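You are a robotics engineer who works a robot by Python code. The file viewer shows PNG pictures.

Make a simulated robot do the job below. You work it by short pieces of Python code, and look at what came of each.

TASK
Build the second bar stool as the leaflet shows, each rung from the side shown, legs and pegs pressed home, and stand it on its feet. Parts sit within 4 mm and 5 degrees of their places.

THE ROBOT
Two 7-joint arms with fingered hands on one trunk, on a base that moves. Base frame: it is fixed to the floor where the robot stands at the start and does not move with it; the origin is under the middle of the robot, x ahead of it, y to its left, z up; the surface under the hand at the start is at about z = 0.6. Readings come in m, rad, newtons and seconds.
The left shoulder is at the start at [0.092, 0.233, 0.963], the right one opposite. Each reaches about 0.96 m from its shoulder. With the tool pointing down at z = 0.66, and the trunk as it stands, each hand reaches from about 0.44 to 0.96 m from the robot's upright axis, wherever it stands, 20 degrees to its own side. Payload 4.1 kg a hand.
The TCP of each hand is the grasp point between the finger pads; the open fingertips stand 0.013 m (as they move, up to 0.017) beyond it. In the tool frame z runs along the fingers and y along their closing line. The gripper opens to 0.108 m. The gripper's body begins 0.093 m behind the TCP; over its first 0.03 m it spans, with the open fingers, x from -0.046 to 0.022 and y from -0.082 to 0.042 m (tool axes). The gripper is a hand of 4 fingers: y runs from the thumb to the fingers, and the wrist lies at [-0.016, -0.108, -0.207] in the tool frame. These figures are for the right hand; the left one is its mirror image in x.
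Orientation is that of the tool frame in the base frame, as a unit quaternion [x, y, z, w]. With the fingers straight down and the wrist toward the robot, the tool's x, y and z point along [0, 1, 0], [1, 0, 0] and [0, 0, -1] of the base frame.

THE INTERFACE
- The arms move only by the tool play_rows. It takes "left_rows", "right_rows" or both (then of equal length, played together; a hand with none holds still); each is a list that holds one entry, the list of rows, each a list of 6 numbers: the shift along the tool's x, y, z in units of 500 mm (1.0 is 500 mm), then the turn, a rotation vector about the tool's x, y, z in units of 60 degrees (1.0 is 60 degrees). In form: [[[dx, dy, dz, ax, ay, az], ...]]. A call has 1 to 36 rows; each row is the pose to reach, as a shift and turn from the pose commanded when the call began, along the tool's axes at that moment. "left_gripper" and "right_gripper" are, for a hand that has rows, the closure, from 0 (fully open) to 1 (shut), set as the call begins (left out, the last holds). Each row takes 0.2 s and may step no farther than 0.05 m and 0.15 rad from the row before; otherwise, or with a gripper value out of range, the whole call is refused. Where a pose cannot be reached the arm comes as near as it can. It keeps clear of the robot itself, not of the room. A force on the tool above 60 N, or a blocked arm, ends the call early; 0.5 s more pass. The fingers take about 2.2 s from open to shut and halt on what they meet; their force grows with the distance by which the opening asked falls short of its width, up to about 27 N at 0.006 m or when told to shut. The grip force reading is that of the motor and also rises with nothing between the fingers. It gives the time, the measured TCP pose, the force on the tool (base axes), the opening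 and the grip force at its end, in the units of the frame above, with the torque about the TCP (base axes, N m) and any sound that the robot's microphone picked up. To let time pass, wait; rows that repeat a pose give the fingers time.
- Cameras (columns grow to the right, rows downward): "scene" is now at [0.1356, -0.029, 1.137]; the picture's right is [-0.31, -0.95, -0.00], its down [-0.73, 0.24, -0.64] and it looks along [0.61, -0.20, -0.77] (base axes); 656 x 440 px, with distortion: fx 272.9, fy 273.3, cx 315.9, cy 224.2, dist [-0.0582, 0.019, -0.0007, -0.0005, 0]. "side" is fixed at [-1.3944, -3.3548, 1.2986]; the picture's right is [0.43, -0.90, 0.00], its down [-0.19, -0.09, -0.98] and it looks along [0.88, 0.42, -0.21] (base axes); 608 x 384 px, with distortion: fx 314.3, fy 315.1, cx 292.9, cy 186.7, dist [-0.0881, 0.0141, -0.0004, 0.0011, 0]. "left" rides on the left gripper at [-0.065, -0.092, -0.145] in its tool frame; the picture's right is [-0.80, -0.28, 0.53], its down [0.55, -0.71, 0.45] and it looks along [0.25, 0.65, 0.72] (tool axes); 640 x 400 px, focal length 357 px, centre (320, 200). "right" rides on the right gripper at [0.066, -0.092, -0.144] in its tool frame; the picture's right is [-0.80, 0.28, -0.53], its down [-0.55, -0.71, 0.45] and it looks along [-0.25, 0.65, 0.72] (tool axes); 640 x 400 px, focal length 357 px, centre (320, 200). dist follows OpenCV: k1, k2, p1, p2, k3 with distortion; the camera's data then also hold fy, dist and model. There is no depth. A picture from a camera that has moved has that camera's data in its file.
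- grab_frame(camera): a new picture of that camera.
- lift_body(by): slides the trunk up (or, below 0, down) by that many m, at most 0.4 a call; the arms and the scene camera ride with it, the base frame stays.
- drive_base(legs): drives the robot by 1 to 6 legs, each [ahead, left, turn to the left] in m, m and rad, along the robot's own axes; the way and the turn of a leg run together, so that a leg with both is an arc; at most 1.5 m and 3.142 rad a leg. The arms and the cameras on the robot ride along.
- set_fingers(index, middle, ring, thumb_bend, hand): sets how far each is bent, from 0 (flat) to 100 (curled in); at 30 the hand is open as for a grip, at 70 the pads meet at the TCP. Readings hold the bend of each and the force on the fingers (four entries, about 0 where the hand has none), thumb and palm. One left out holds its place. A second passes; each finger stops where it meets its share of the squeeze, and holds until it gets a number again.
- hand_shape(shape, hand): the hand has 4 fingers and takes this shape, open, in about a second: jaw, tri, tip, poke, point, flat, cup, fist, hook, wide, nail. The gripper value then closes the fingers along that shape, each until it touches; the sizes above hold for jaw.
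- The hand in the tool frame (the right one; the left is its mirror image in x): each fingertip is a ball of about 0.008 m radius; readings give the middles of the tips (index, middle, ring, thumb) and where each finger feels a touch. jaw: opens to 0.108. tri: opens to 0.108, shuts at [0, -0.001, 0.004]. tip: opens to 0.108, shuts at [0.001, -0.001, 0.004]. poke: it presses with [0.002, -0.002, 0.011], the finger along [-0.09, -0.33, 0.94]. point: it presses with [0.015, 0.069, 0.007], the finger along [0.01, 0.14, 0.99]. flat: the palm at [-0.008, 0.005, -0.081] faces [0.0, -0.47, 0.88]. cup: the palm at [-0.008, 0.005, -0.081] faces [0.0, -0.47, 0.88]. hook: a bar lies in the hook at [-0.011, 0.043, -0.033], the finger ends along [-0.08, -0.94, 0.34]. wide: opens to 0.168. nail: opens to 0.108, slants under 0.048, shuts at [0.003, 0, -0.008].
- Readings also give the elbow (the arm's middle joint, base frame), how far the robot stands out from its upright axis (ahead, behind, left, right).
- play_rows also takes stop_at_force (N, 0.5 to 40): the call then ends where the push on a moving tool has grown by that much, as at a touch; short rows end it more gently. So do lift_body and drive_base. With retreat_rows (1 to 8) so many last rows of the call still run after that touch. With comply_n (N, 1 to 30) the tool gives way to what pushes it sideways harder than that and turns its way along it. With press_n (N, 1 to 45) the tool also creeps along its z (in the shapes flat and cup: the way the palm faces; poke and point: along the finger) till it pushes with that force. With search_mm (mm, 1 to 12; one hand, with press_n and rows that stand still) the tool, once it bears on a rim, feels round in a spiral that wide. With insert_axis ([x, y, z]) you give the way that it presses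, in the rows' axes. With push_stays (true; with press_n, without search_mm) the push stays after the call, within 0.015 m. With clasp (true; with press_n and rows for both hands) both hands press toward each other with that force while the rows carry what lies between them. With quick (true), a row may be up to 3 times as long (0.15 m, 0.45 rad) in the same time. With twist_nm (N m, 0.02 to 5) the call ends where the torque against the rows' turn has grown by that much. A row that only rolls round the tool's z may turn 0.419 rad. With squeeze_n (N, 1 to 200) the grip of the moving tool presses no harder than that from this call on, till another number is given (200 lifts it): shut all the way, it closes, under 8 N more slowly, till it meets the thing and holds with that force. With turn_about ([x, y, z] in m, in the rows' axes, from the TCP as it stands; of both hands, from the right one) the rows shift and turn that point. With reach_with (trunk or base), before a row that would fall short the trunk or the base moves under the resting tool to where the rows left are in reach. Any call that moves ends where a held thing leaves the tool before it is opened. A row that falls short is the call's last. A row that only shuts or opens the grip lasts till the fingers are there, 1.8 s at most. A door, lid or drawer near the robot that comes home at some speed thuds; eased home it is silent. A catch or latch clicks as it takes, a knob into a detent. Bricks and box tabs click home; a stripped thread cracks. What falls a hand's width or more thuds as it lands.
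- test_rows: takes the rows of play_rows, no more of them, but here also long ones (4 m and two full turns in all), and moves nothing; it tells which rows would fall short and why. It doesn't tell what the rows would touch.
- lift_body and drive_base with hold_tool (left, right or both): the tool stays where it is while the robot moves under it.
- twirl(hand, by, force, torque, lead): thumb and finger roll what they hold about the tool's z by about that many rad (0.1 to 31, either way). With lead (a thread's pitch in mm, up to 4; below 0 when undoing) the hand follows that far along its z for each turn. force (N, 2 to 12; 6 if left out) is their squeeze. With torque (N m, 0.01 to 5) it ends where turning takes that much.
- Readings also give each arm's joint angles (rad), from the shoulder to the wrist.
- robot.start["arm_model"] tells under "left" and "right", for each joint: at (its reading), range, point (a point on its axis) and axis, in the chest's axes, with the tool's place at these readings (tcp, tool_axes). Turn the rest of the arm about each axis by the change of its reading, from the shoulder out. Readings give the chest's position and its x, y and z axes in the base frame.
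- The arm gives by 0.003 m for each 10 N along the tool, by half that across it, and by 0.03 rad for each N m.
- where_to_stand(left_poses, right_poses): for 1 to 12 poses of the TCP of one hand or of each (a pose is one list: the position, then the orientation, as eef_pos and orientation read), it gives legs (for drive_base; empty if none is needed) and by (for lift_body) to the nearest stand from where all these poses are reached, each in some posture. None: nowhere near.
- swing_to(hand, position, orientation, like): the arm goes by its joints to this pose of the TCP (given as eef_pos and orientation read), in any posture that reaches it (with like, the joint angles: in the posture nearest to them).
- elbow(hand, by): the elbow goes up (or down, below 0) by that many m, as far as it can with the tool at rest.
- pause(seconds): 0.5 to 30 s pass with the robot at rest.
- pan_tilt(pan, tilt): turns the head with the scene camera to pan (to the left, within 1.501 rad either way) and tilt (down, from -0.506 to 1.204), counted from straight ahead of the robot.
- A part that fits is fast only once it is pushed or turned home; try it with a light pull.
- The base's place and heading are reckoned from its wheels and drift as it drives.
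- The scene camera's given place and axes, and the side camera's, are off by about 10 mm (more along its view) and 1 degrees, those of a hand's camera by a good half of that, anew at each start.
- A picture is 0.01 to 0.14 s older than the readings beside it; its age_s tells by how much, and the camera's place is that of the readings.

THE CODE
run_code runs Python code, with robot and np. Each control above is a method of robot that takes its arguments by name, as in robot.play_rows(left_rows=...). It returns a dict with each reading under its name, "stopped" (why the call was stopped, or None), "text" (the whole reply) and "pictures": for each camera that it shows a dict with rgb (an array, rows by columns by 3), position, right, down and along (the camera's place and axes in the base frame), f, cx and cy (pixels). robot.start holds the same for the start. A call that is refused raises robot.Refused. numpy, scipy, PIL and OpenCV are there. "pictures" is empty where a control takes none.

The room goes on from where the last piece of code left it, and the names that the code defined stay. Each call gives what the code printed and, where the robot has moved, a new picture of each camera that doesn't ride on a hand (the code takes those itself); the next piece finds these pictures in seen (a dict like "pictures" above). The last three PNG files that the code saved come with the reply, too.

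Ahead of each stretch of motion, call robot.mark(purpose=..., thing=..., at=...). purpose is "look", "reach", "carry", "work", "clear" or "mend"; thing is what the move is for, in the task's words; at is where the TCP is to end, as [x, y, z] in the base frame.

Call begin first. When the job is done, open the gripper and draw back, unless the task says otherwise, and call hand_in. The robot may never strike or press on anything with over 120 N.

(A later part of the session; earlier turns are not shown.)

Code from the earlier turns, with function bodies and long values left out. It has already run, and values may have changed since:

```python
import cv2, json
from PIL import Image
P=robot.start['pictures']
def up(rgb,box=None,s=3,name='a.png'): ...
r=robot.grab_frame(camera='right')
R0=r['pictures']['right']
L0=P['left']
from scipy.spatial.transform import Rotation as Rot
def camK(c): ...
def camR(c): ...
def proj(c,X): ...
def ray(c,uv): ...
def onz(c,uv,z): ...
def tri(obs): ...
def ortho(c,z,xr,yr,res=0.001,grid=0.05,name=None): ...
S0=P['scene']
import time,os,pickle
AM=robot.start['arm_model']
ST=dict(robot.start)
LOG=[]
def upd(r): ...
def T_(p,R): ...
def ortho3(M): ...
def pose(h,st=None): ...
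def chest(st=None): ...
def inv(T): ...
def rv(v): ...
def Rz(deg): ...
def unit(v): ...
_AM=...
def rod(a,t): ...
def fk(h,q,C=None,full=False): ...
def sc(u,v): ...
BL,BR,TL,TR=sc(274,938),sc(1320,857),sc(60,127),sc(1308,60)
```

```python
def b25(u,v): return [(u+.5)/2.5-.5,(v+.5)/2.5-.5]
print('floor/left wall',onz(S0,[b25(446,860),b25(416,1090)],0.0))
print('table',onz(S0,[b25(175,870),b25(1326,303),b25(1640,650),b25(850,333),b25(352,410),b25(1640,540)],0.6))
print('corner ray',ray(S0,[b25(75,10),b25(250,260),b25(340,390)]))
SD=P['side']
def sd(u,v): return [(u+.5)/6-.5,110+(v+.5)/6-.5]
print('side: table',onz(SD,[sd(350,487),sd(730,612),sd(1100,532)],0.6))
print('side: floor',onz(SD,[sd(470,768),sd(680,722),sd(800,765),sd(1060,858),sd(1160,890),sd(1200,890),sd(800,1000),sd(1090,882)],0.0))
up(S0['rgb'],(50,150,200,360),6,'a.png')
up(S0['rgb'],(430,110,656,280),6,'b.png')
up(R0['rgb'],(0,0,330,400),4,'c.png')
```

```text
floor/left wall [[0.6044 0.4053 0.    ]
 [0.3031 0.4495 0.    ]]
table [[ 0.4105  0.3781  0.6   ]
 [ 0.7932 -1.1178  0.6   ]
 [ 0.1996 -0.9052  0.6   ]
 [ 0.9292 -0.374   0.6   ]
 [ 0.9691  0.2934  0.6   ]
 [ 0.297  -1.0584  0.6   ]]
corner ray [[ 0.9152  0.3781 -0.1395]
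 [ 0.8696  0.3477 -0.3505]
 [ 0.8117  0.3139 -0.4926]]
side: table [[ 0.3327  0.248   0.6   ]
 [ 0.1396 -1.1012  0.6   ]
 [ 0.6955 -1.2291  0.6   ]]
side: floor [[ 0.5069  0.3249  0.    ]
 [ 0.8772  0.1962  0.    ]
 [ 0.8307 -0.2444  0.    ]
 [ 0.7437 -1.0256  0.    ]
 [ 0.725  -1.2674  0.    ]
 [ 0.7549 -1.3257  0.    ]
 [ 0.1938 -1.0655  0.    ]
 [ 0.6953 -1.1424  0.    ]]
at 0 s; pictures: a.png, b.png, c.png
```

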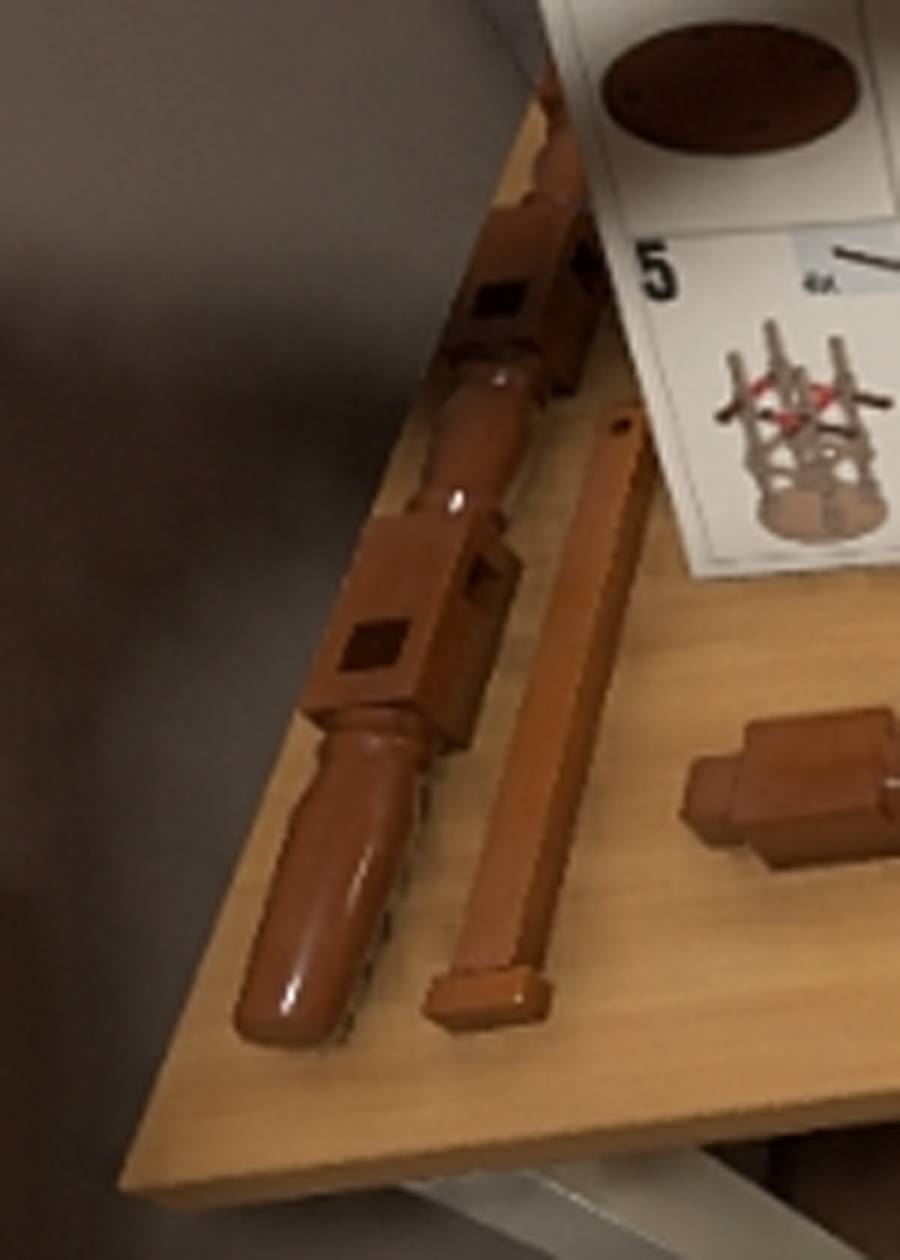

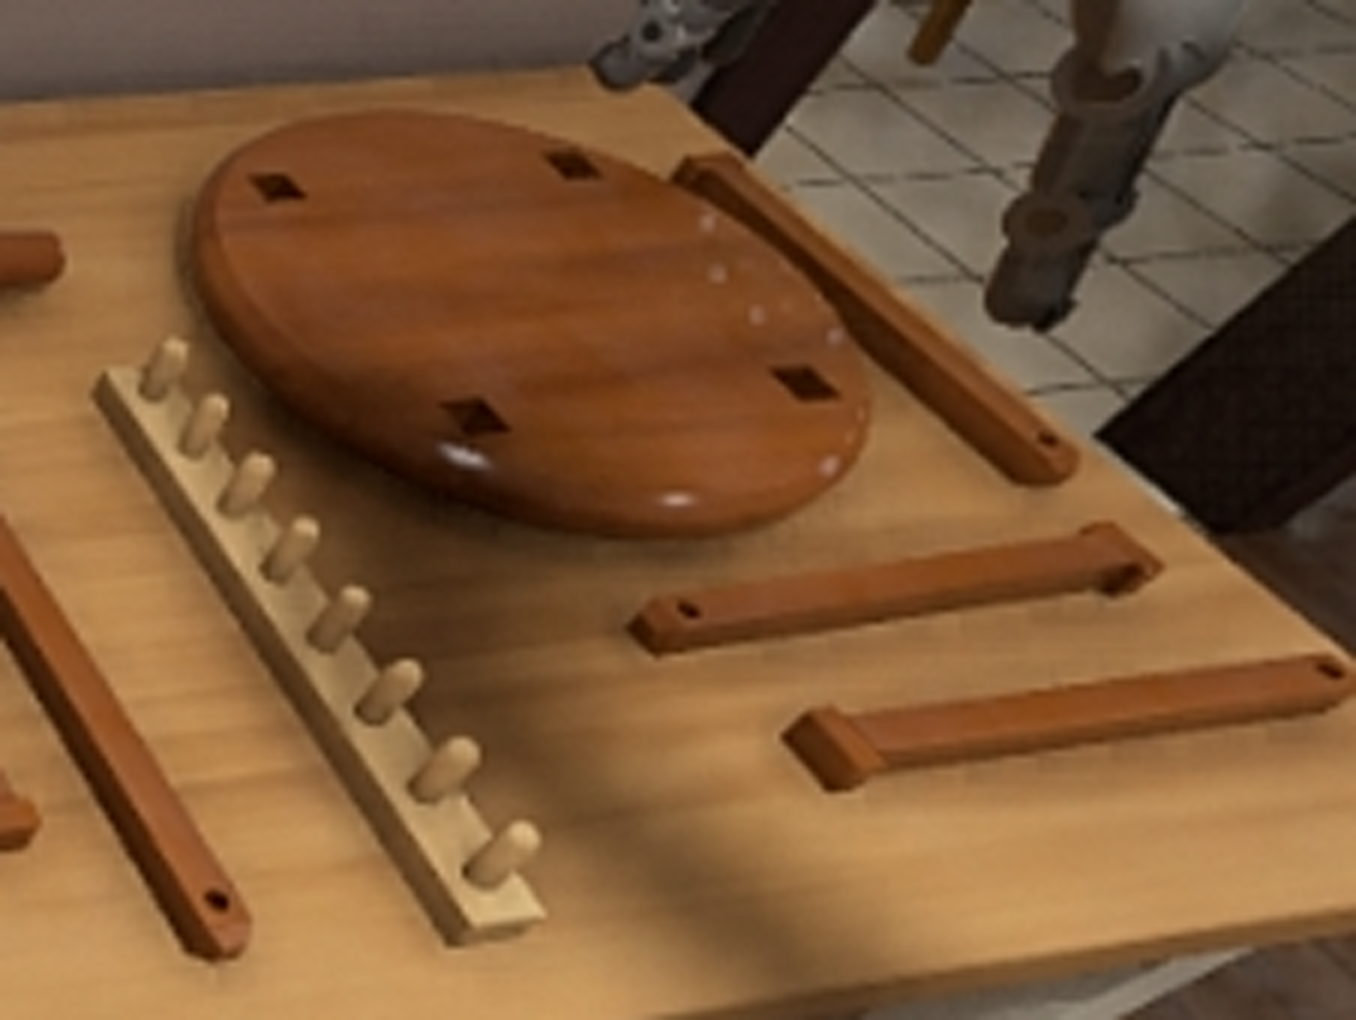

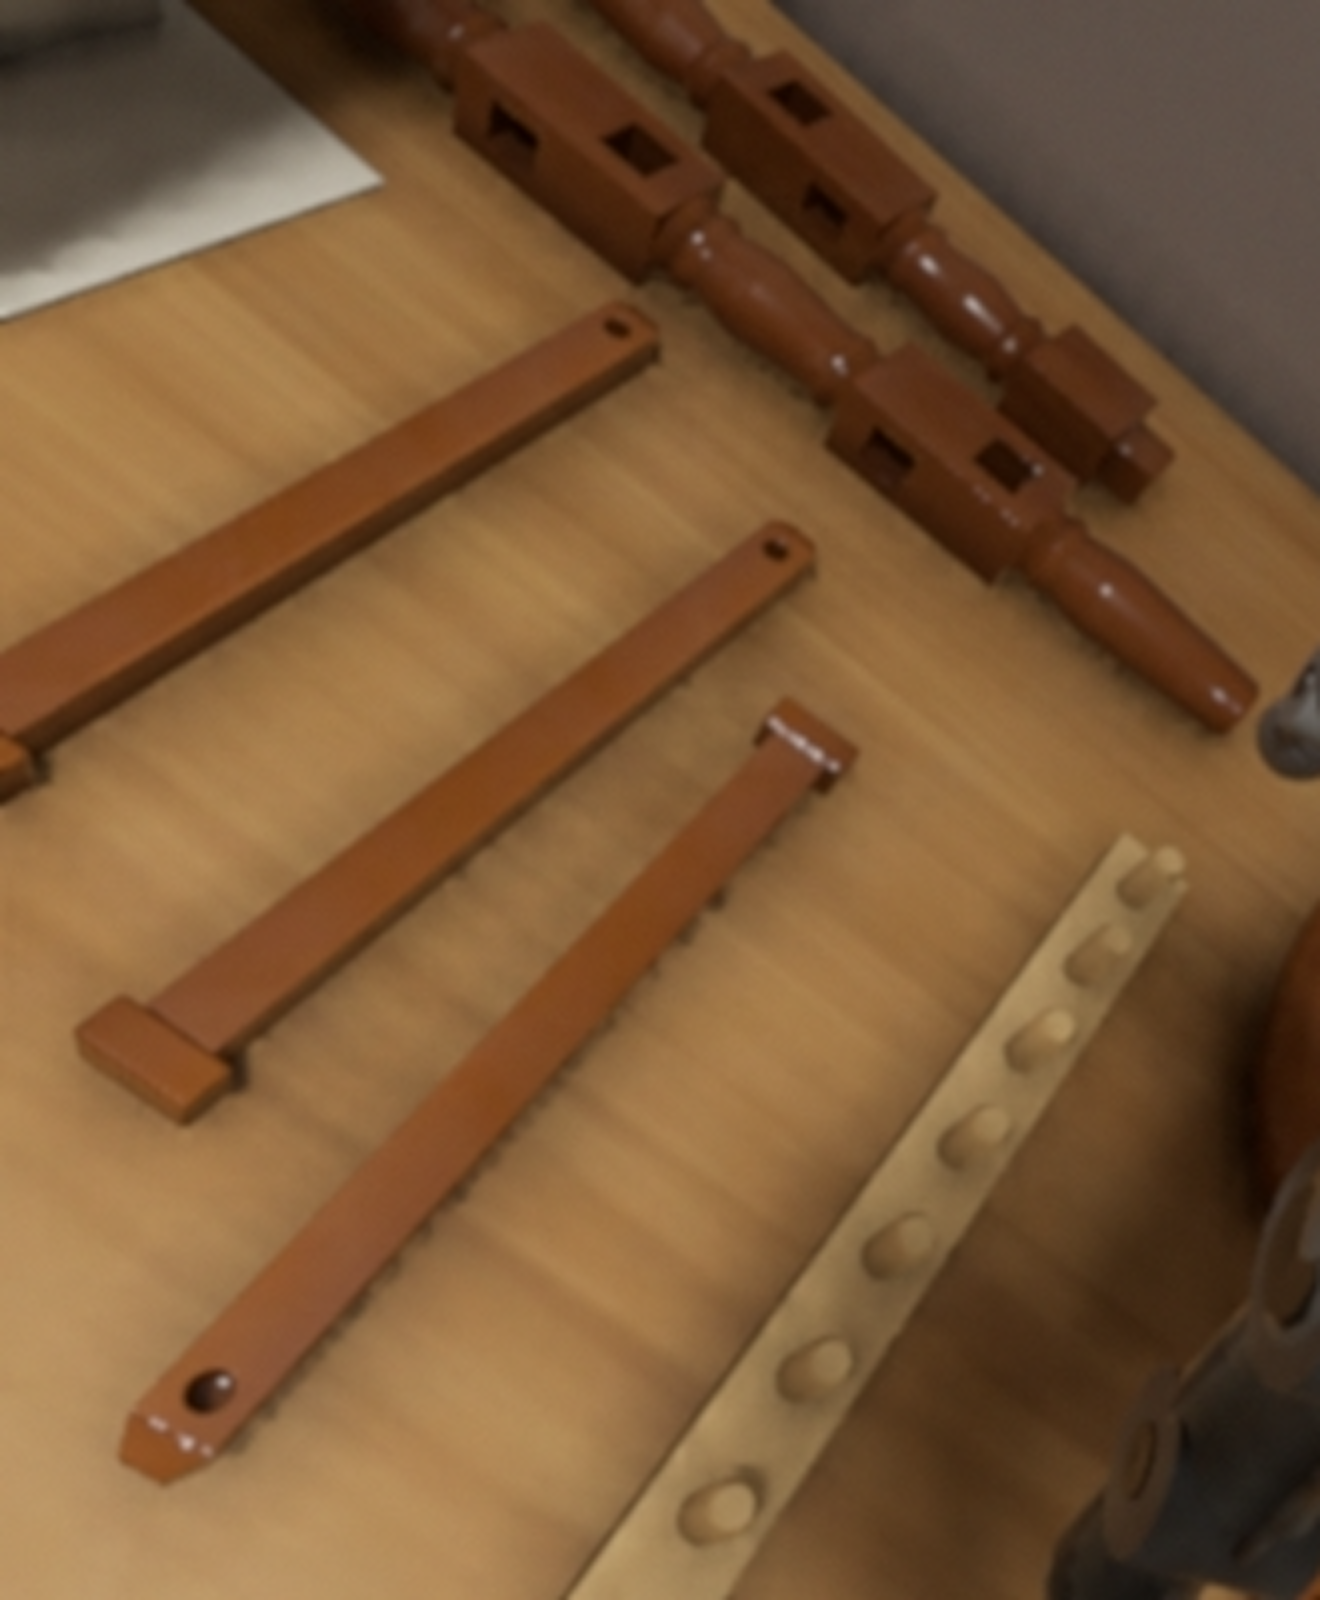

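```python
def perr(T,Tg):
    return np.r_[Tg[:3,3]-T[:3,3],Rot.from_matrix(Tg[:3,:3]@T[:3,:3].T).as_rotvec()]
def ik(h,Tg,q0,C,it=60,mid=0.0):
    m=_AM[h]; q=np.array(q0,float); lo,hi=m['rng'][:,0]+0.03,m['rng'][:,1]-0.03
    for k in range(it):
        T,p,a=fk(h,q,C,True); e=perr(T,Tg)
        J=np.vstack([np.cross(a,T[:3,3]-p).T,0.3*a.T]); e2=e*np.r_[1,1,1,.3,.3,.3]
        if np.linalg.norm(e2)<2e-4 and (k>3 or mid==0): break
        n=np.linalg.norm(e2); 
        if n>0.1: e2*=0.1/n
        W=np.ones(7)
        for rep in range(3):
            Jw=J*W; Ji=Jw.T@np.linalg.inv(Jw@Jw.T+2e-4*np.eye(6)); dq=Ji@e2
            if mid and k<3:
                g=-((q-(lo+hi)/2)/((hi-lo)/2))**5*mid
                dq+=(np.diag(W)-Ji@Jw)@g
            bad=((q+dq<lo)|(q+dq>hi))&(W>0)
            if not bad.any(): break
            W[bad]=0
        q=np.clip(q+dq,lo,hi)
    e=perr(fk(h,q,C),Tg)
    return q,np.linalg.norm(e[:3]),np.linalg.norm(e[3:])
def margin(h,q):
    r=_AM[h]['rng']; return np.minimum(q-r[:,0],r[:,1]-q).min()
def ikall(h,Tg,C,n=30,seed=0):
    rs=np.random.RandomState(seed); r=_AM[h]['rng']; out=[]
    for i in range(n):
        q0=r[:,0]+(r[:,1]-r[:,0])*(0.15+0.7*rs.rand(7))
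        q,a,b=ik(h,Tg,q0,C,80,0.3)
        if a<0.002 and b<0.01: out.append(q)
    return sorted(out,key=lambda q:-margin(h,q))
def handsph(h,gap=0.108):
    g=gap/2+0.007
    s=[([0.009,g,0.003],.010),([-0.01,g,0.003],.010),([-0.028,g,0],.010),([-0.004,-g,0.002],.010),
       ([0.009,g*0.6+0.028,-0.03],.013),([-0.03,g*0.6+0.028,-0.03],.013),([0.008,0.045,-0.065],.018),([-0.03,0.045,-0.065],.018),
       ([-0.004,-g*0.6-0.02,-0.035],.013),([-0.004,-0.052,-0.07],.018),([0.0,0.015,-0.095],.026),([-0.026,0.015,-0.095],.026),
       ([-0.012,-0.045,-0.115],.037),([-0.014,-0.07,-0.155],.042),([0.066,-0.098,-0.152],.028),([0.035,-0.09,-0.16],.025)]
    c=np.array([a for a,b in s]); r=np.array([b for a,b in s])
    if h=='left': c[:,0]*=-1
    return c,r
def armsph(h,q,C,gap=0.108):
    T,p,a=fk(h,q,C,True); c,r=handsph(h,gap); c=c@T[:3,:3].T+T[:3,3]
    cs=[c];rs=[r]
    for A,B,ra,rb,n in((p[1],p[3],.06,.062,7),(p[3],p[4],.062,.055,3),(p[4],p[5],.055,.05,6),(p[5],p[6],.052,.045,2)):
        t=np.linspace(0,1,n)[:,None]; cs.append(A+(B-A)*t); rs.append(ra+(rb-ra)*t[:,0])
    return np.vstack(cs),np.concatenate(rs)
def drawsph(c,cs,rs,im,s=1,col=(0,255,0)):
    for x,r in zip(cs,rs):
        d=(x-c['position'])@np.array(c['along'])
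        if d<0.05: continue
        u=proj(c,x); 
        if np.abs(u).max()<2000: cv2.circle(im,(int((u[0]+.5)*s),int((u[1]+.5)*s)),int(r/d*c['f']*s),col,1)
im=cv2.resize(S0['rgb'],None,fx=2.5,fy=2.5,interpolation=cv2.INTER_CUBIC)
for h in('left','right'): drawsph(S0,*armsph(h,ST[h+'_joint angles'],chest()),im,2.5)
Image.fromarray(im).save('a.png')
TH=np.radians(-8.3); TB=T_([0.4105,0.378,0],rod([0,0,1],TH))   # table frame in base
def tb(x,y,z): return (TB@[x,y,z,1])[:3]
def totb(p): return (inv(TB)@np.r_[p,1])[:3]
def ortho_t(c,z,xr,yr,res=0.0005,grid=0.05,name=None,F=None):
    F=TB if F is None else F
    c2=dict(c); Fi=inv(F); c2['position']=(Fi@np.r_[c['position'],1])[:3]
    for k in('right','down','along'): c2[k]=Fi[:3,:3]@np.array(c[k])
    return ortho(c2,z,xr,yr,res,grid,name)
ortho_t(S0,0.645,(-0.02,0.6),(-0.75,0.05),0.0005,0.05,'b.png');
ortho_t(R0,0.645,(0.3,0.6),(-1.05,-0.55),0.0003,0.05,'c.png');
```

```text
at 0 s; pictures: a.png, b.png, c.png
```

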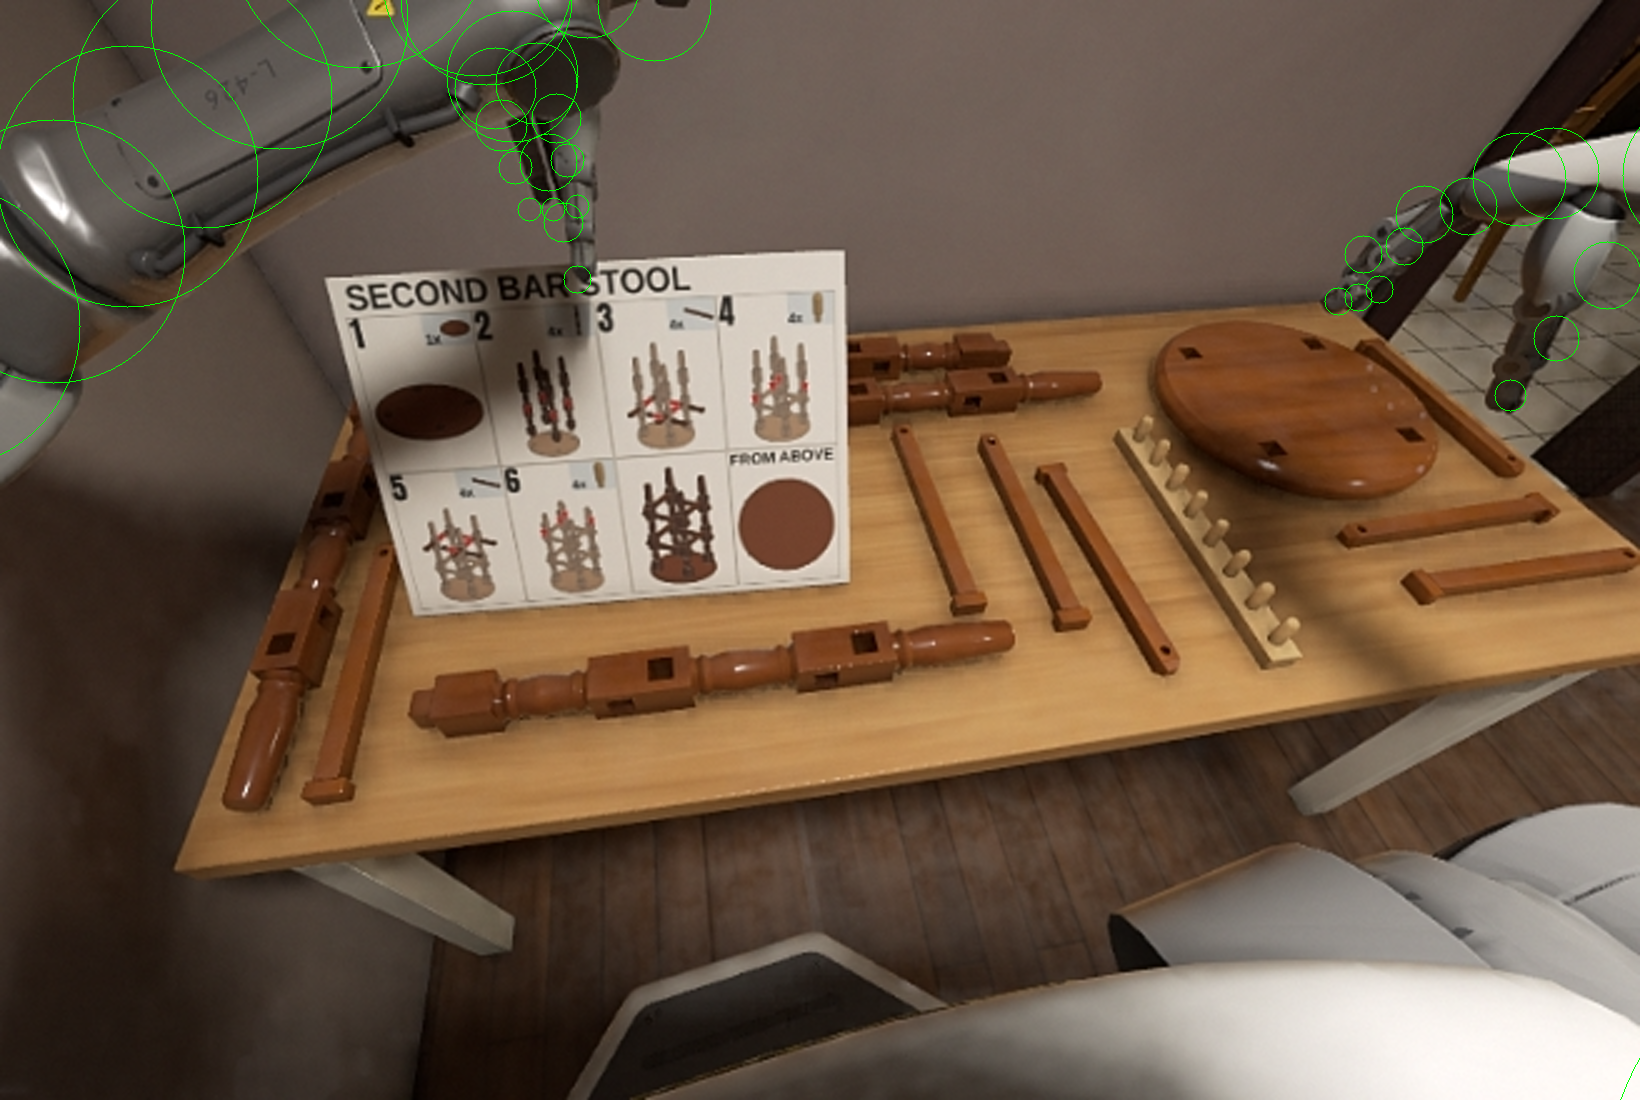

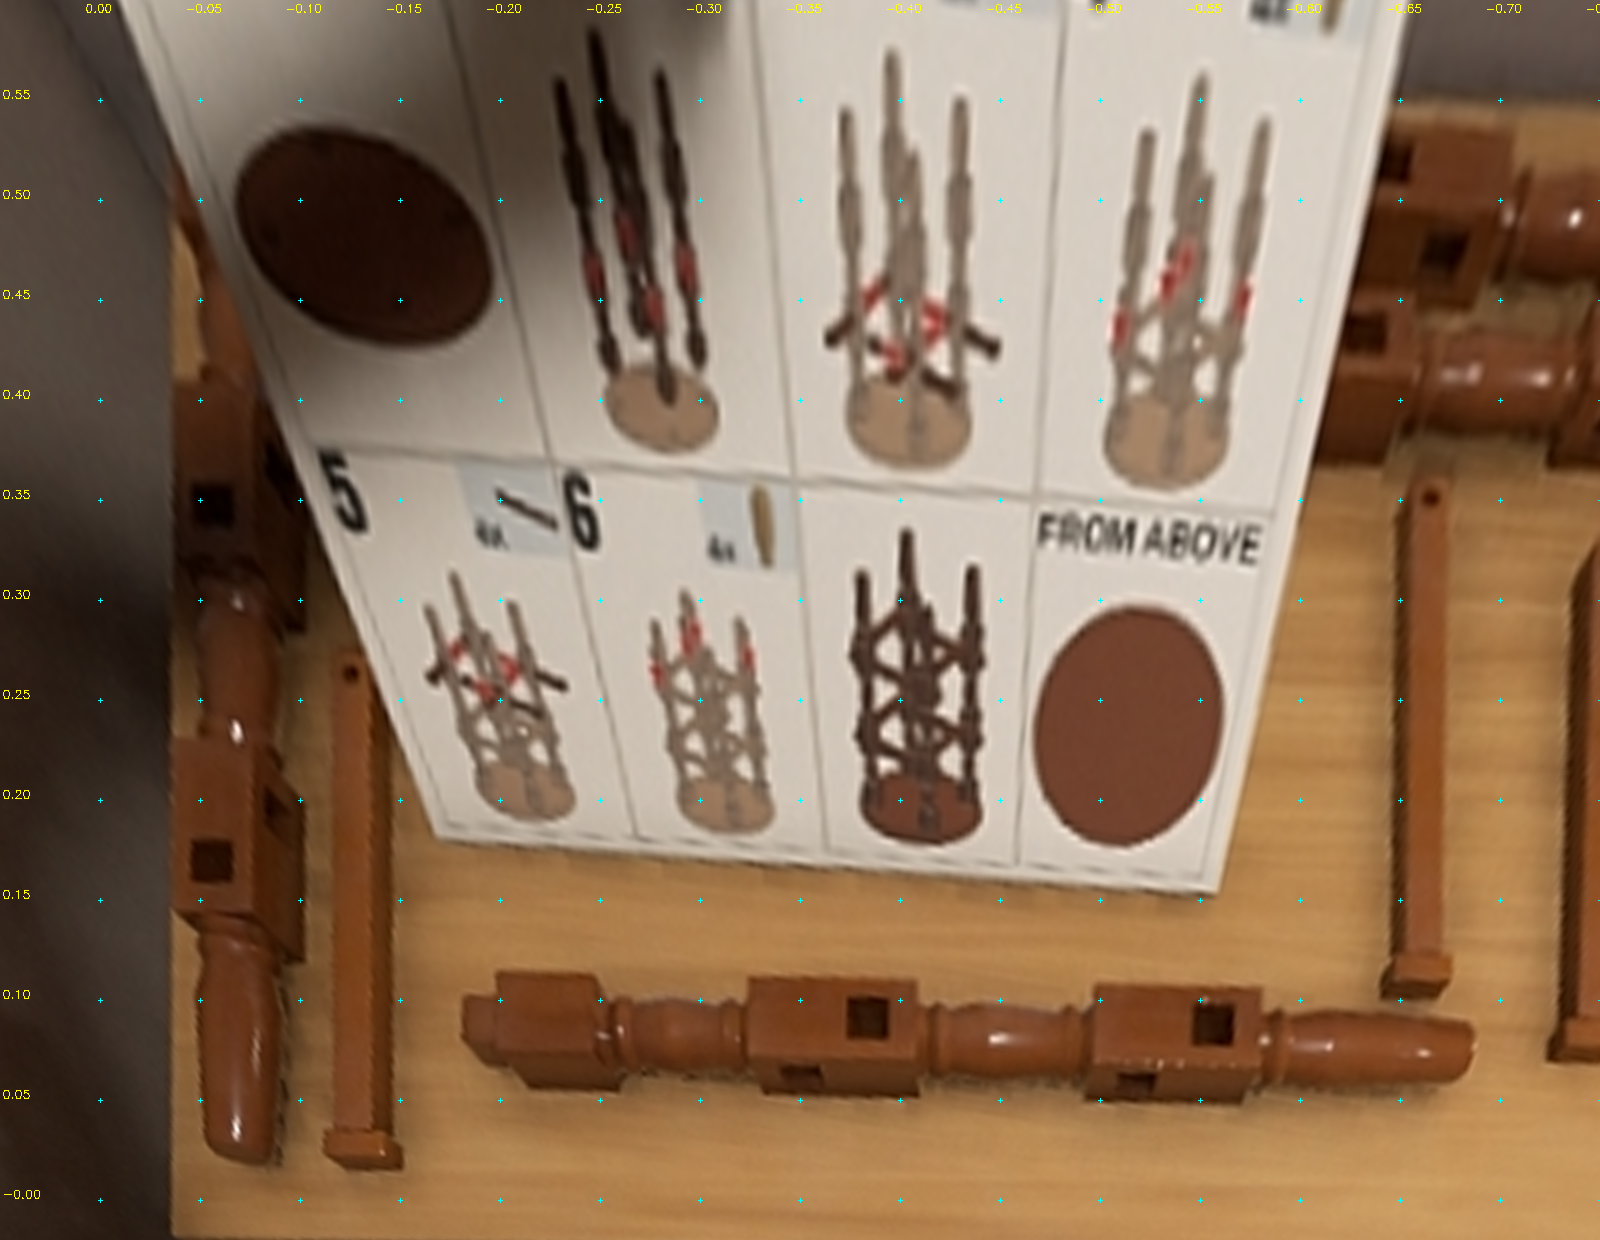

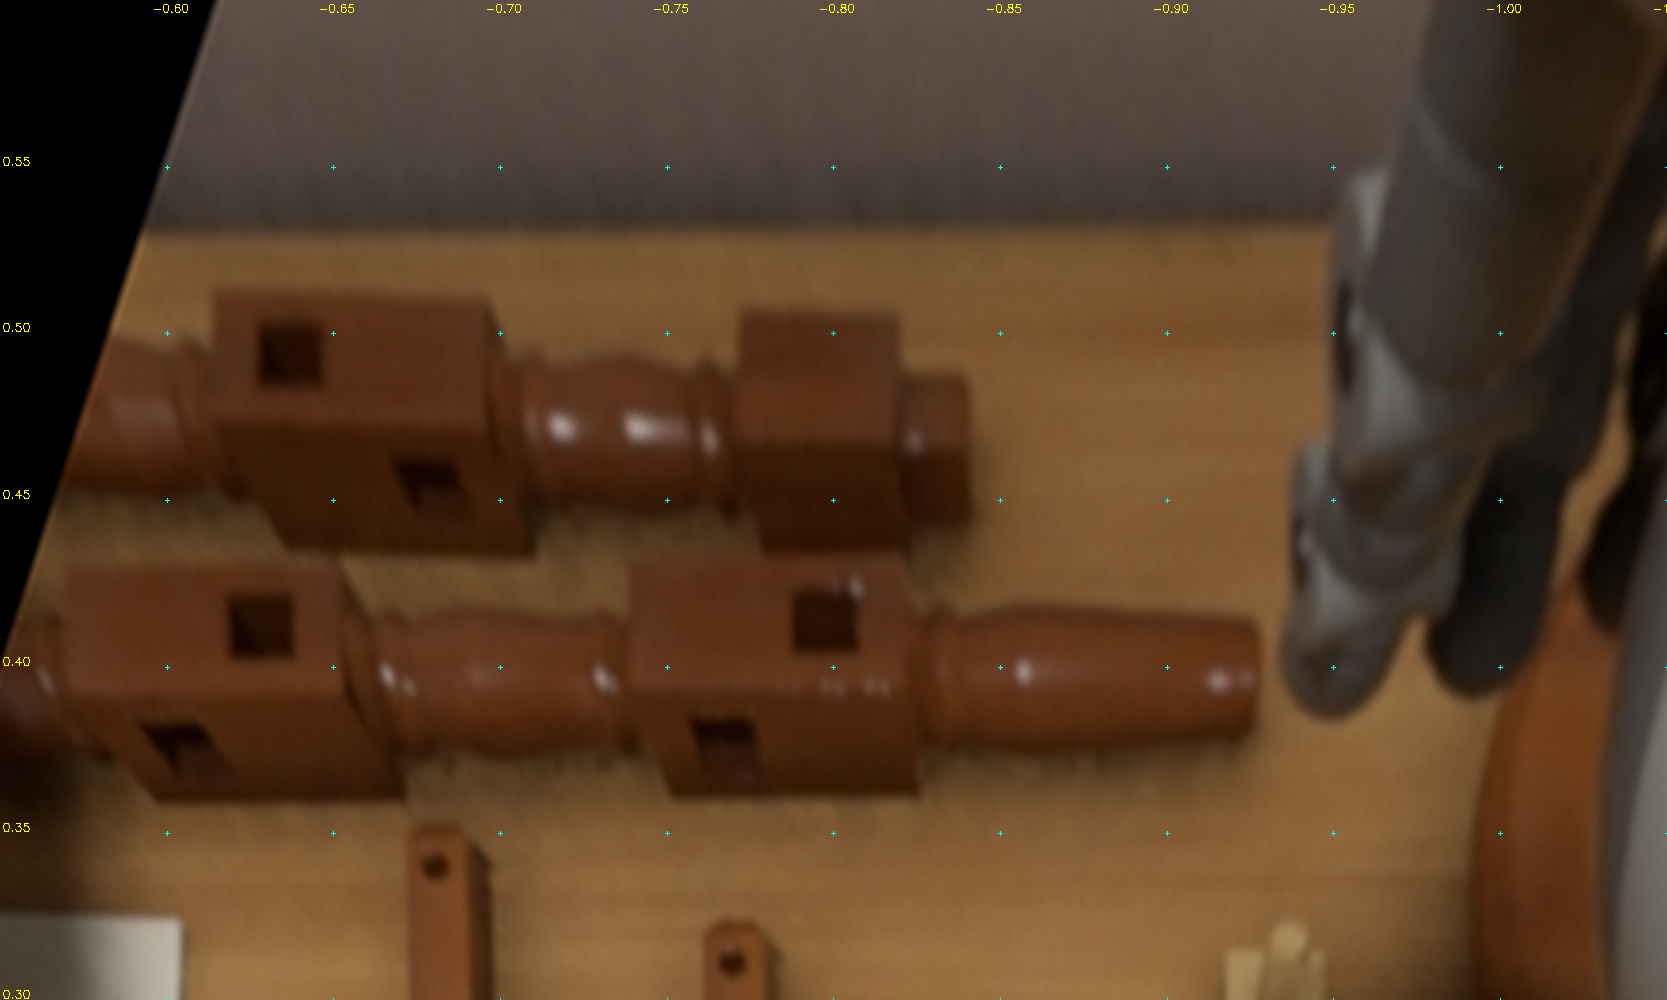

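```python
def armsph(h,q,C,gap=0.108):
    T,p,a=fk(h,q,C,True); c,r=handsph(h,gap); c=c@T[:3,:3].T+T[:3,3]
    cs=[c];rs=[r]; fe=p[4]+a[4]*((p[5]-p[4])@a[4])
    for A,B,ra,rb,n in((p[1],p[3],.06,.062,7),(p[3],p[4],.062,.058,3),(p[4],fe,.056,.045,6),(fe,p[5],.045,.05,2),(p[5],p[6],.05,.045,2)):
        t=np.linspace(0,1,n)[:,None]; cs.append(A+(B-A)*t); rs.append(ra+(rb-ra)*t[:,0])
    return np.vstack(cs),np.concatenate(rs)
def handsph(h,gap=0.108):
    g=gap/2+0.007
    s=[([0.009,g,0.003],.010),([-0.01,g,0.003],.010),([-0.028,g,0],.010),([-0.004,-g,0.002],.010),
       ([0.009,g*0.7+0.022,-0.03],.013),([-0.03,g*0.7+0.022,-0.03],.013),([0.008,0.04,-0.065],.018),([-0.03,0.04,-0.065],.018),
       ([-0.004,-g*0.7-0.012,-0.035],.014),([-0.004,-0.042,-0.07],.021),([0.0,0.015,-0.095],.026),([-0.026,0.015,-0.095],.026),
       ([-0.012,-0.045,-0.115],.037),([-0.014,-0.07,-0.155],.042),([0.066,-0.098,-0.152],.028),([0.035,-0.09,-0.16],.025)]
    c=np.array([a for a,b in s]); r=np.array([b for a,b in s])
    if h=='left': c[:,0]*=-1
    return c,r
ortho_t(R0,0.618,(0.03,0.4),(-1.0,-0.65),0.0003,0.05,'a.png');
ortho_t(S0,0.635,(0.15,0.55),(-1.42,-0.95),0.0004,0.05,'b.png');
def r4(u,v): return [(u+.5)/4-.5,(v+.5)/4-.5]
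def s6(u,v): return [430+(u+.5)/6-.5,110+(v+.5)/6-.5]
print('rung hole',tri([(R0,r4(209,1391)),(S0,s6(217,900))]))
print('peg8 top',tri([(R0,r4(1167,860)),(S0,s6(174,345))]))
print('peg2 top',tri([(R0,r4(736,1504)),(S0,s6(463,748))]))
print('mortise',tri([(R0,[874/2,754/2]),(S0,s6(805,382))]))
print('hole F1',tri([(R0,r4(1007,466)),(S0,b25(998,378))]))
```

```text
rung hole (array([ 0.3379, -0.4503,  0.6185]), [array([ 0.6, -1.4]), array([0.4, 0.4])])
peg8 top (array([ 0.5792, -0.5895,  0.6612]), [array([ 0.5, -1.2]), array([0.2, 0.6])])
peg2 top (array([ 0.3554, -0.5632,  0.6471]), [array([-0.3,  1. ]), array([-0.3, -0.3])])
mortise (array([ 0.4818, -0.8819,  0.6512]), [array([-0.3,  3.8]), array([-1.4, -1.2])])
hole F1 (array([ 0.7018, -0.4716,  0.6531]), [array([ 1.2, -2.2]), array([0.3, 1.2])])
at 0 s; pictures: a.png, b.png
```

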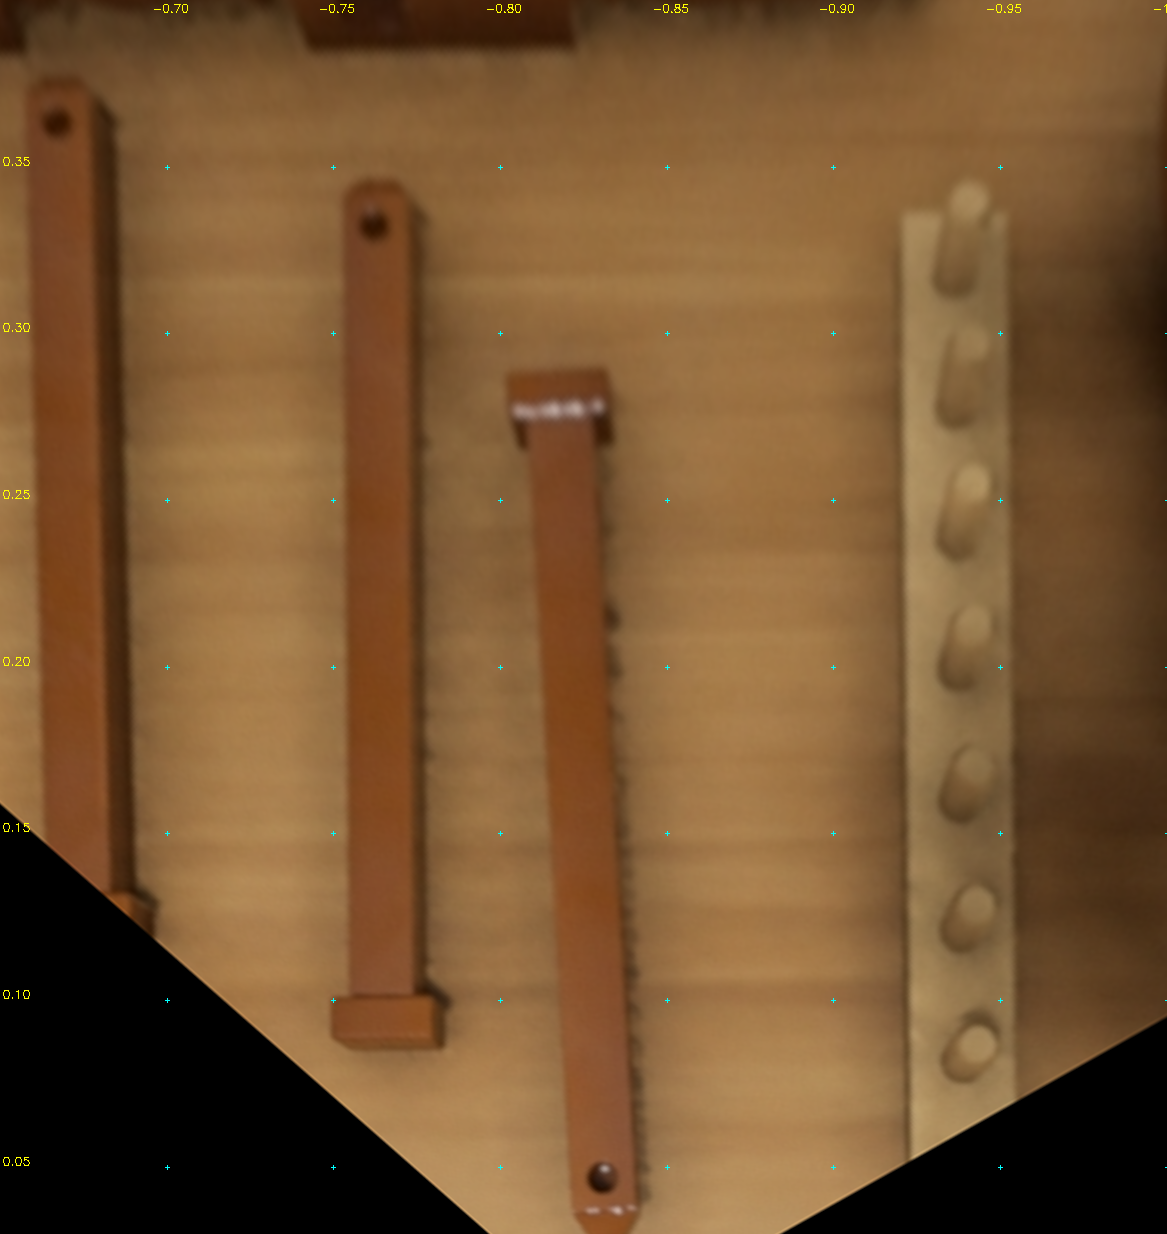

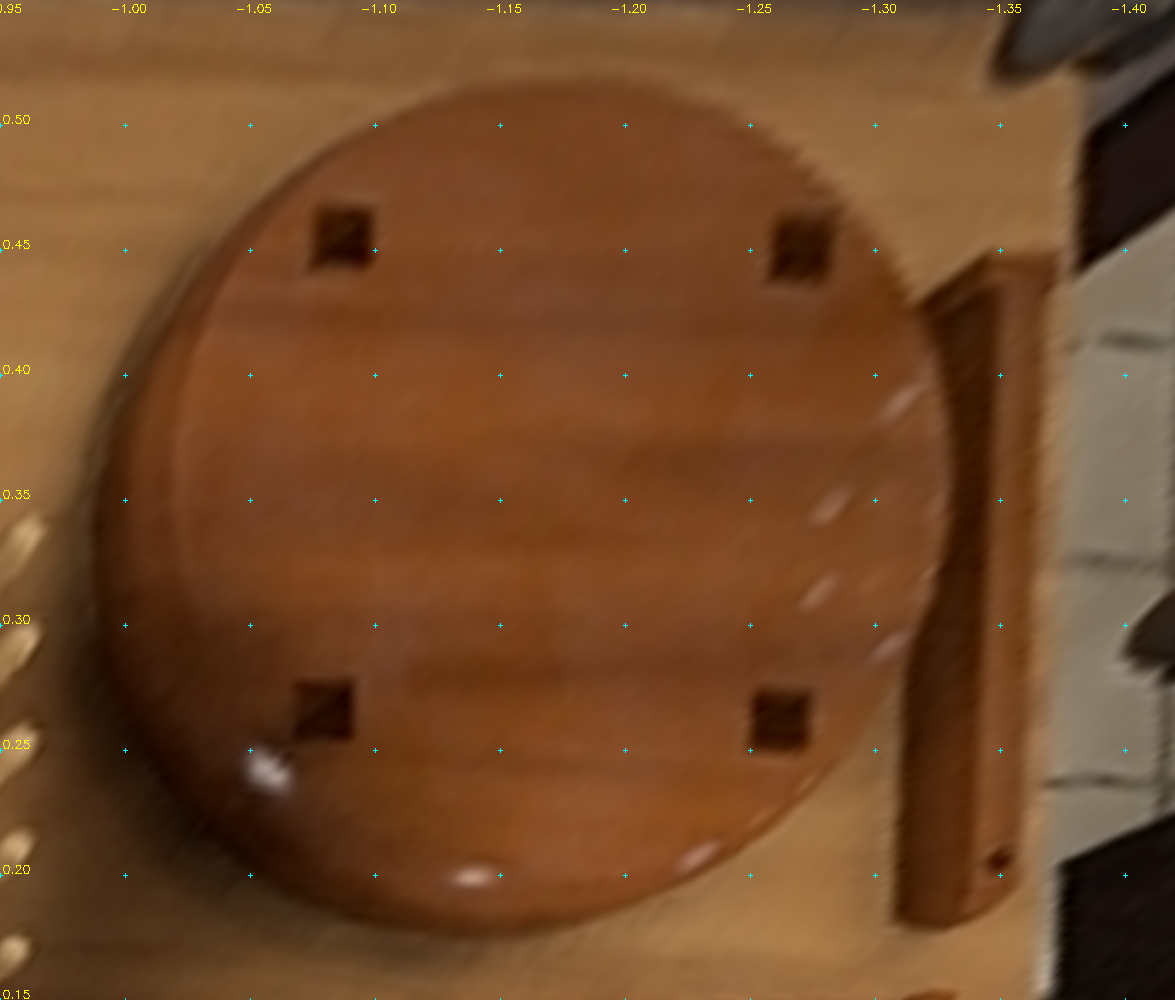

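```python
def Ct(x,y,deg=0,z=0.943):  # chest in table frame
    return T_([x,y,z],Rz(deg))
def Gleg(s,beta,sig,depth=-0.001):
    b=np.radians(beta); z=np.array([-np.cos(b),0,-np.sin(b)]); x=sig*np.array([-np.sin(b),0,np.cos(b)]); y=np.cross(z,x)
    return np.c_[x,y,z], np.array([depth,0,s])
def grasp(h,s,beta,sig,depth=-0.002):
    R,p=Gleg(s,beta,sig,depth); mid=np.array([-0.0095 if h=='right' else 0.0095,0,0.003])
    return T_(p-R@mid,R)
def lying(x,y,deg,z=0.62):  # shoulder at x,y ; foot direction deg
    zl=Rz(deg)@[1,0,0]; xl=np.array([0,0,1.]); return T_([x,y,z],np.c_[xl,np.cross(zl,xl),zl])
def standing(x,y,deg=180,z=0.64): return T_([x,y,z],Rz(deg))
ENV=dict(wall=0.575,lwall=0.04)
def boxd(c,T,half):
    l=np.abs((c-T[:3,3])@T[:3,:3])-half
    return np.linalg.norm(np.maximum(l,0),axis=1)+np.minimum(l.max(1),0)
_bl=totb([0.6046,0.2047,0.6]);_br=totb([0.5133,-0.2126,0.6]);_tl=totb([0.7133,0.1598,0.8814])
_e1=unit(_br-_bl);_e2=_tl-_bl;_e2-=_e1*(_e2@_e1);_H=np.linalg.norm(_e2);_e2/=_H;_n=np.cross(_e1,_e2);_W=np.linalg.norm(_br-_bl)
LEAF=(T_(_bl+_e1*_W/2+_e2*_H/2,np.c_[_e1,_e2,_n]),np.array([_W/2+.003,_H/2+.003,0.004]))
_eb=np.cross([0,0,1],_e1)
LEAFB=(T_(_bl+_e1*_W/2+_eb*0.13+[0,0,0.11],np.c_[_e1,_eb,[0,0,1]]),np.array([_W/2-.04,0.04,0.11]))
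OBS={'leaf':LEAF,'leafb':LEAFB}
def clear(cs,rs,obs=None):
    o={'wall':(ENV['wall']-cs[:,0]-rs),'lwall':(ENV['lwall']-cs[:,1]-rs),'table':boxd(cs,T_([0.283,-0.715,0.55],np.eye(3)),np.array([0.283,0.715,0.05]))-rs}
    for k,(T,hf) in (obs or OBS).items(): o[k]=boxd(cs,T,hf)-rs
    return {k:(round(float(v.min()),3),int(v.argmin())) for k,v in o.items() if v.min()<0.06}
C0=inv(TB)@chest(); print(C0)
W=lying(0.524,-0.052,180)
for h,sig in(('left',1),('right',1)):
  for beta in (0,20):
    Tg=W@grasp(h,0.182,beta,sig)
    qs=ikall(h,Tg,C0,12)
    print(h,beta,len(qs))
    for q in qs[:4]: print('  ',q.round(2),round(margin(h,q),2),clear(*armsph(h,q,C0,0.07)),fk(h,q,C0,True)[1][3])
for h,sig in(('left',1),('left',-1),('right',1),('right',-1)):
    Tg=standing(0.45,-1.08)@grasp(h,0.182,20,sig)
    C=Ct(-0.3,-1.17 if h=='left' else -1.0)
    qs=ikall(h,Tg,C,12); print('ins',h,sig,len(qs))
    for q in qs[:4]: print('  ',q.round(2),round(margin(h,q),2),clear(*armsph(h,q,C,0.04)),fk(h,q,C,True)[1][3])
```

```text
[[ 0.9895 -0.1444  0.0033 -0.3492]
 [ 0.1444  0.9895 -0.0016 -0.4342]
 [-0.003   0.0021  1.      0.9432]
 [ 0.      0.      0.      1.    ]]
left 0 9
   [ 0.99 -0.14  0.42  0.91 -0.95 -1.68  1.35] 0.26 {'lwall': (0.028, 4), 'table': (0.008, 1), 'leaf': (-0.035, 29), 'leafb': (-0.063, 31)} [ 0.0213 -0.2365  0.747 ]
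   [ 1.01 -0.16  0.49  0.9  -1.01 -1.66  1.34] 0.24 {'lwall': (0.028, 4), 'table': (0.008, 1), 'leaf': (-0.036, 29), 'leafb': (-0.063, 31)} [ 0.0225 -0.2435  0.7506]
   [ 0.94 -0.05  0.17  0.94 -0.71 -1.79  1.43] 0.22 {'lwall': (0.028, 5), 'table': (0.008, 1), 'leaf': (-0.037, 30), 'leafb': (-0.064, 31)} [ 0.0173 -0.2041  0.7358]
   [ 1.19  0.6  -0.94  0.96 -2.52  1.82 -1.28] 0.19 {'lwall': (-0.005, 22), 'table': (0.008, 1), 'leaf': (-0.031, 33), 'leafb': (-0.017, 33)} [ 0.0356 -0.0168  0.8669]
left 20 9
   [ 0.71  0.03 -0.08  1.32 -0.55 -1.71  1.64] 0.3 {'lwall': (0.028, 4), 'table': (0.005, 2), 'leaf': (-0.039, 31), 'leafb': (-0.016, 31)} [-0.0389 -0.1696  0.6702]
   [ 0.72  0.24 -0.36  1.38 -0.24 -1.82  1.86] 0.19 {'lwall': (0.028, 5), 'table': (0.004, 2), 'leaf': (-0.027, 31), 'leafb': (-0.002, 31)} [-0.0402 -0.0999  0.6819]
   [ 0.79 -0.22  0.35  1.27 -0.92 -1.49  1.43] 0.18 {'lwall': (0.028, 4), 'table': (0.004, 2), 'leaf': (-0.049, 31), 'leafb': (-0.029, 31)} [-0.0295 -0.2567  0.6883]
   [ 1.    0.7  -0.79  1.36 -2.72  1.76 -1.03] 0.14 {'lwall': (-0.053, 22), 'table': (0.004, 2), 'leaf': (-0.027, 35), 'leafb': (-0.0, 33)} [-0.0114  0.0315  0.8205]
right 0 0
right 20 7
   [ 1.3  -0.26 -0.78  0.6   0.86 -0.87 -0.6 ] 0.14 {'lwall': (0.028, 4), 'table': (0.002, 0), 'leaf': (-0.027, 33), 'leafb': (-0.01, 33)} [ 0.048  -0.415   0.8353]
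   [ 1.61 -0.19 -2.48  0.33  0.1   0.53  1.85] 0.09 {'lwall': (0.028, 4), 'table': (0.002, 0), 'leaf': (-0.034, 31), 'leafb': (-0.049, 31)} [ 0.0705 -0.4178  0.8953]
   [ 1.49 -0.24 -2.03  0.09 -0.45  0.67  1.91] 0.05 {'lwall': (0.028, 4), 'table': (0.002, 0), 'leaf': (-0.035, 30), 'leafb': (-0.051, 31)} [ 0.0506 -0.406   0.8607]
   [ 1.29 -0.36 -0.41  0.51  0.58 -0.92 -0.75] 0.04 {'lwall': (0.028, 4), 'table': (0.002, 0), 'leaf': (-0.027, 33), 'leafb': (-0.01, 33)} [ 0.0274 -0.393   0.8349]
ins left 1 10
   [ 1.21  1.01 -1.4   1.89 -0.03 -0.44  0.22] 0.63 {} [ 0.0794 -0.6854  0.9236]
   [ 1.11  0.98 -1.25  1.91  0.11 -0.49 -0.01] 0.6 {} [ 0.075  -0.6863  0.8922]
   [ 1.    0.92 -1.09  1.94  0.26 -0.56 -0.24] 0.57 {} [ 0.0695 -0.6924  0.8543]
   [ 0.85  0.79 -0.85  1.97  0.42 -0.69 -0.56] 0.55 {} [ 0.0604 -0.7145  0.795 ]
ins left -1 10
   [ 1.94  0.46 -2.17  1.82  0.92 -1.67 -2.37] 0.34 {} [ 0.1494 -0.9395  1.0998]
   [ 1.88  0.47 -1.86  1.5  -2.31  1.71  0.34] 0.3 {} [ 0.155  -0.9361  1.0831]
   [ 1.8   0.52 -2.    1.81  0.79 -1.8  -2.49] 0.2 {} [ 0.1606 -0.9059  1.058 ]
   [ 1.79  0.52 -1.98  1.8   0.78 -1.81 -2.5 ] 0.19 {} [ 0.1614 -0.903   1.0534]
ins right 1 10
   [ 1.94  0.45 -2.16  1.81  0.93 -1.67 -2.37] 0.33 {} [ 0.1498 -1.2208  1.0996]
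   [ 1.87  0.46 -1.85  1.49 -2.32  1.72  0.34] 0.29 {} [ 0.1561 -1.226   1.0807]
   [ 1.8   0.51 -1.99  1.79  0.79 -1.81 -2.49] 0.2 {} [ 0.1617 -1.2552  1.0564]
   [ 1.8   0.51 -1.99  1.79  0.79 -1.81 -2.49] 0.2 {} [ 0.1617 -1.2554  1.0562]
ins right -1 10
   [ 1.12  0.97 -1.26  1.91  0.1  -0.5   0.01] 0.6 {} [ 0.0783 -1.4759  0.8939]
   [ 1.06  0.94 -1.18  1.92  0.18 -0.53 -0.12] 0.59 {} [ 0.0755 -1.4735  0.8742]
   [ 1.    0.9  -1.08  1.94  0.25 -0.57 -0.24] 0.58 {} [ 0.0722 -1.4693  0.8529]
   [ 0.86  0.78 -0.84  1.96  0.41 -0.69 -0.56] 0.55 {} [ 0.0627 -1.4467  0.7936]
at 0 s; pictures: none, as the robot has not moved
```

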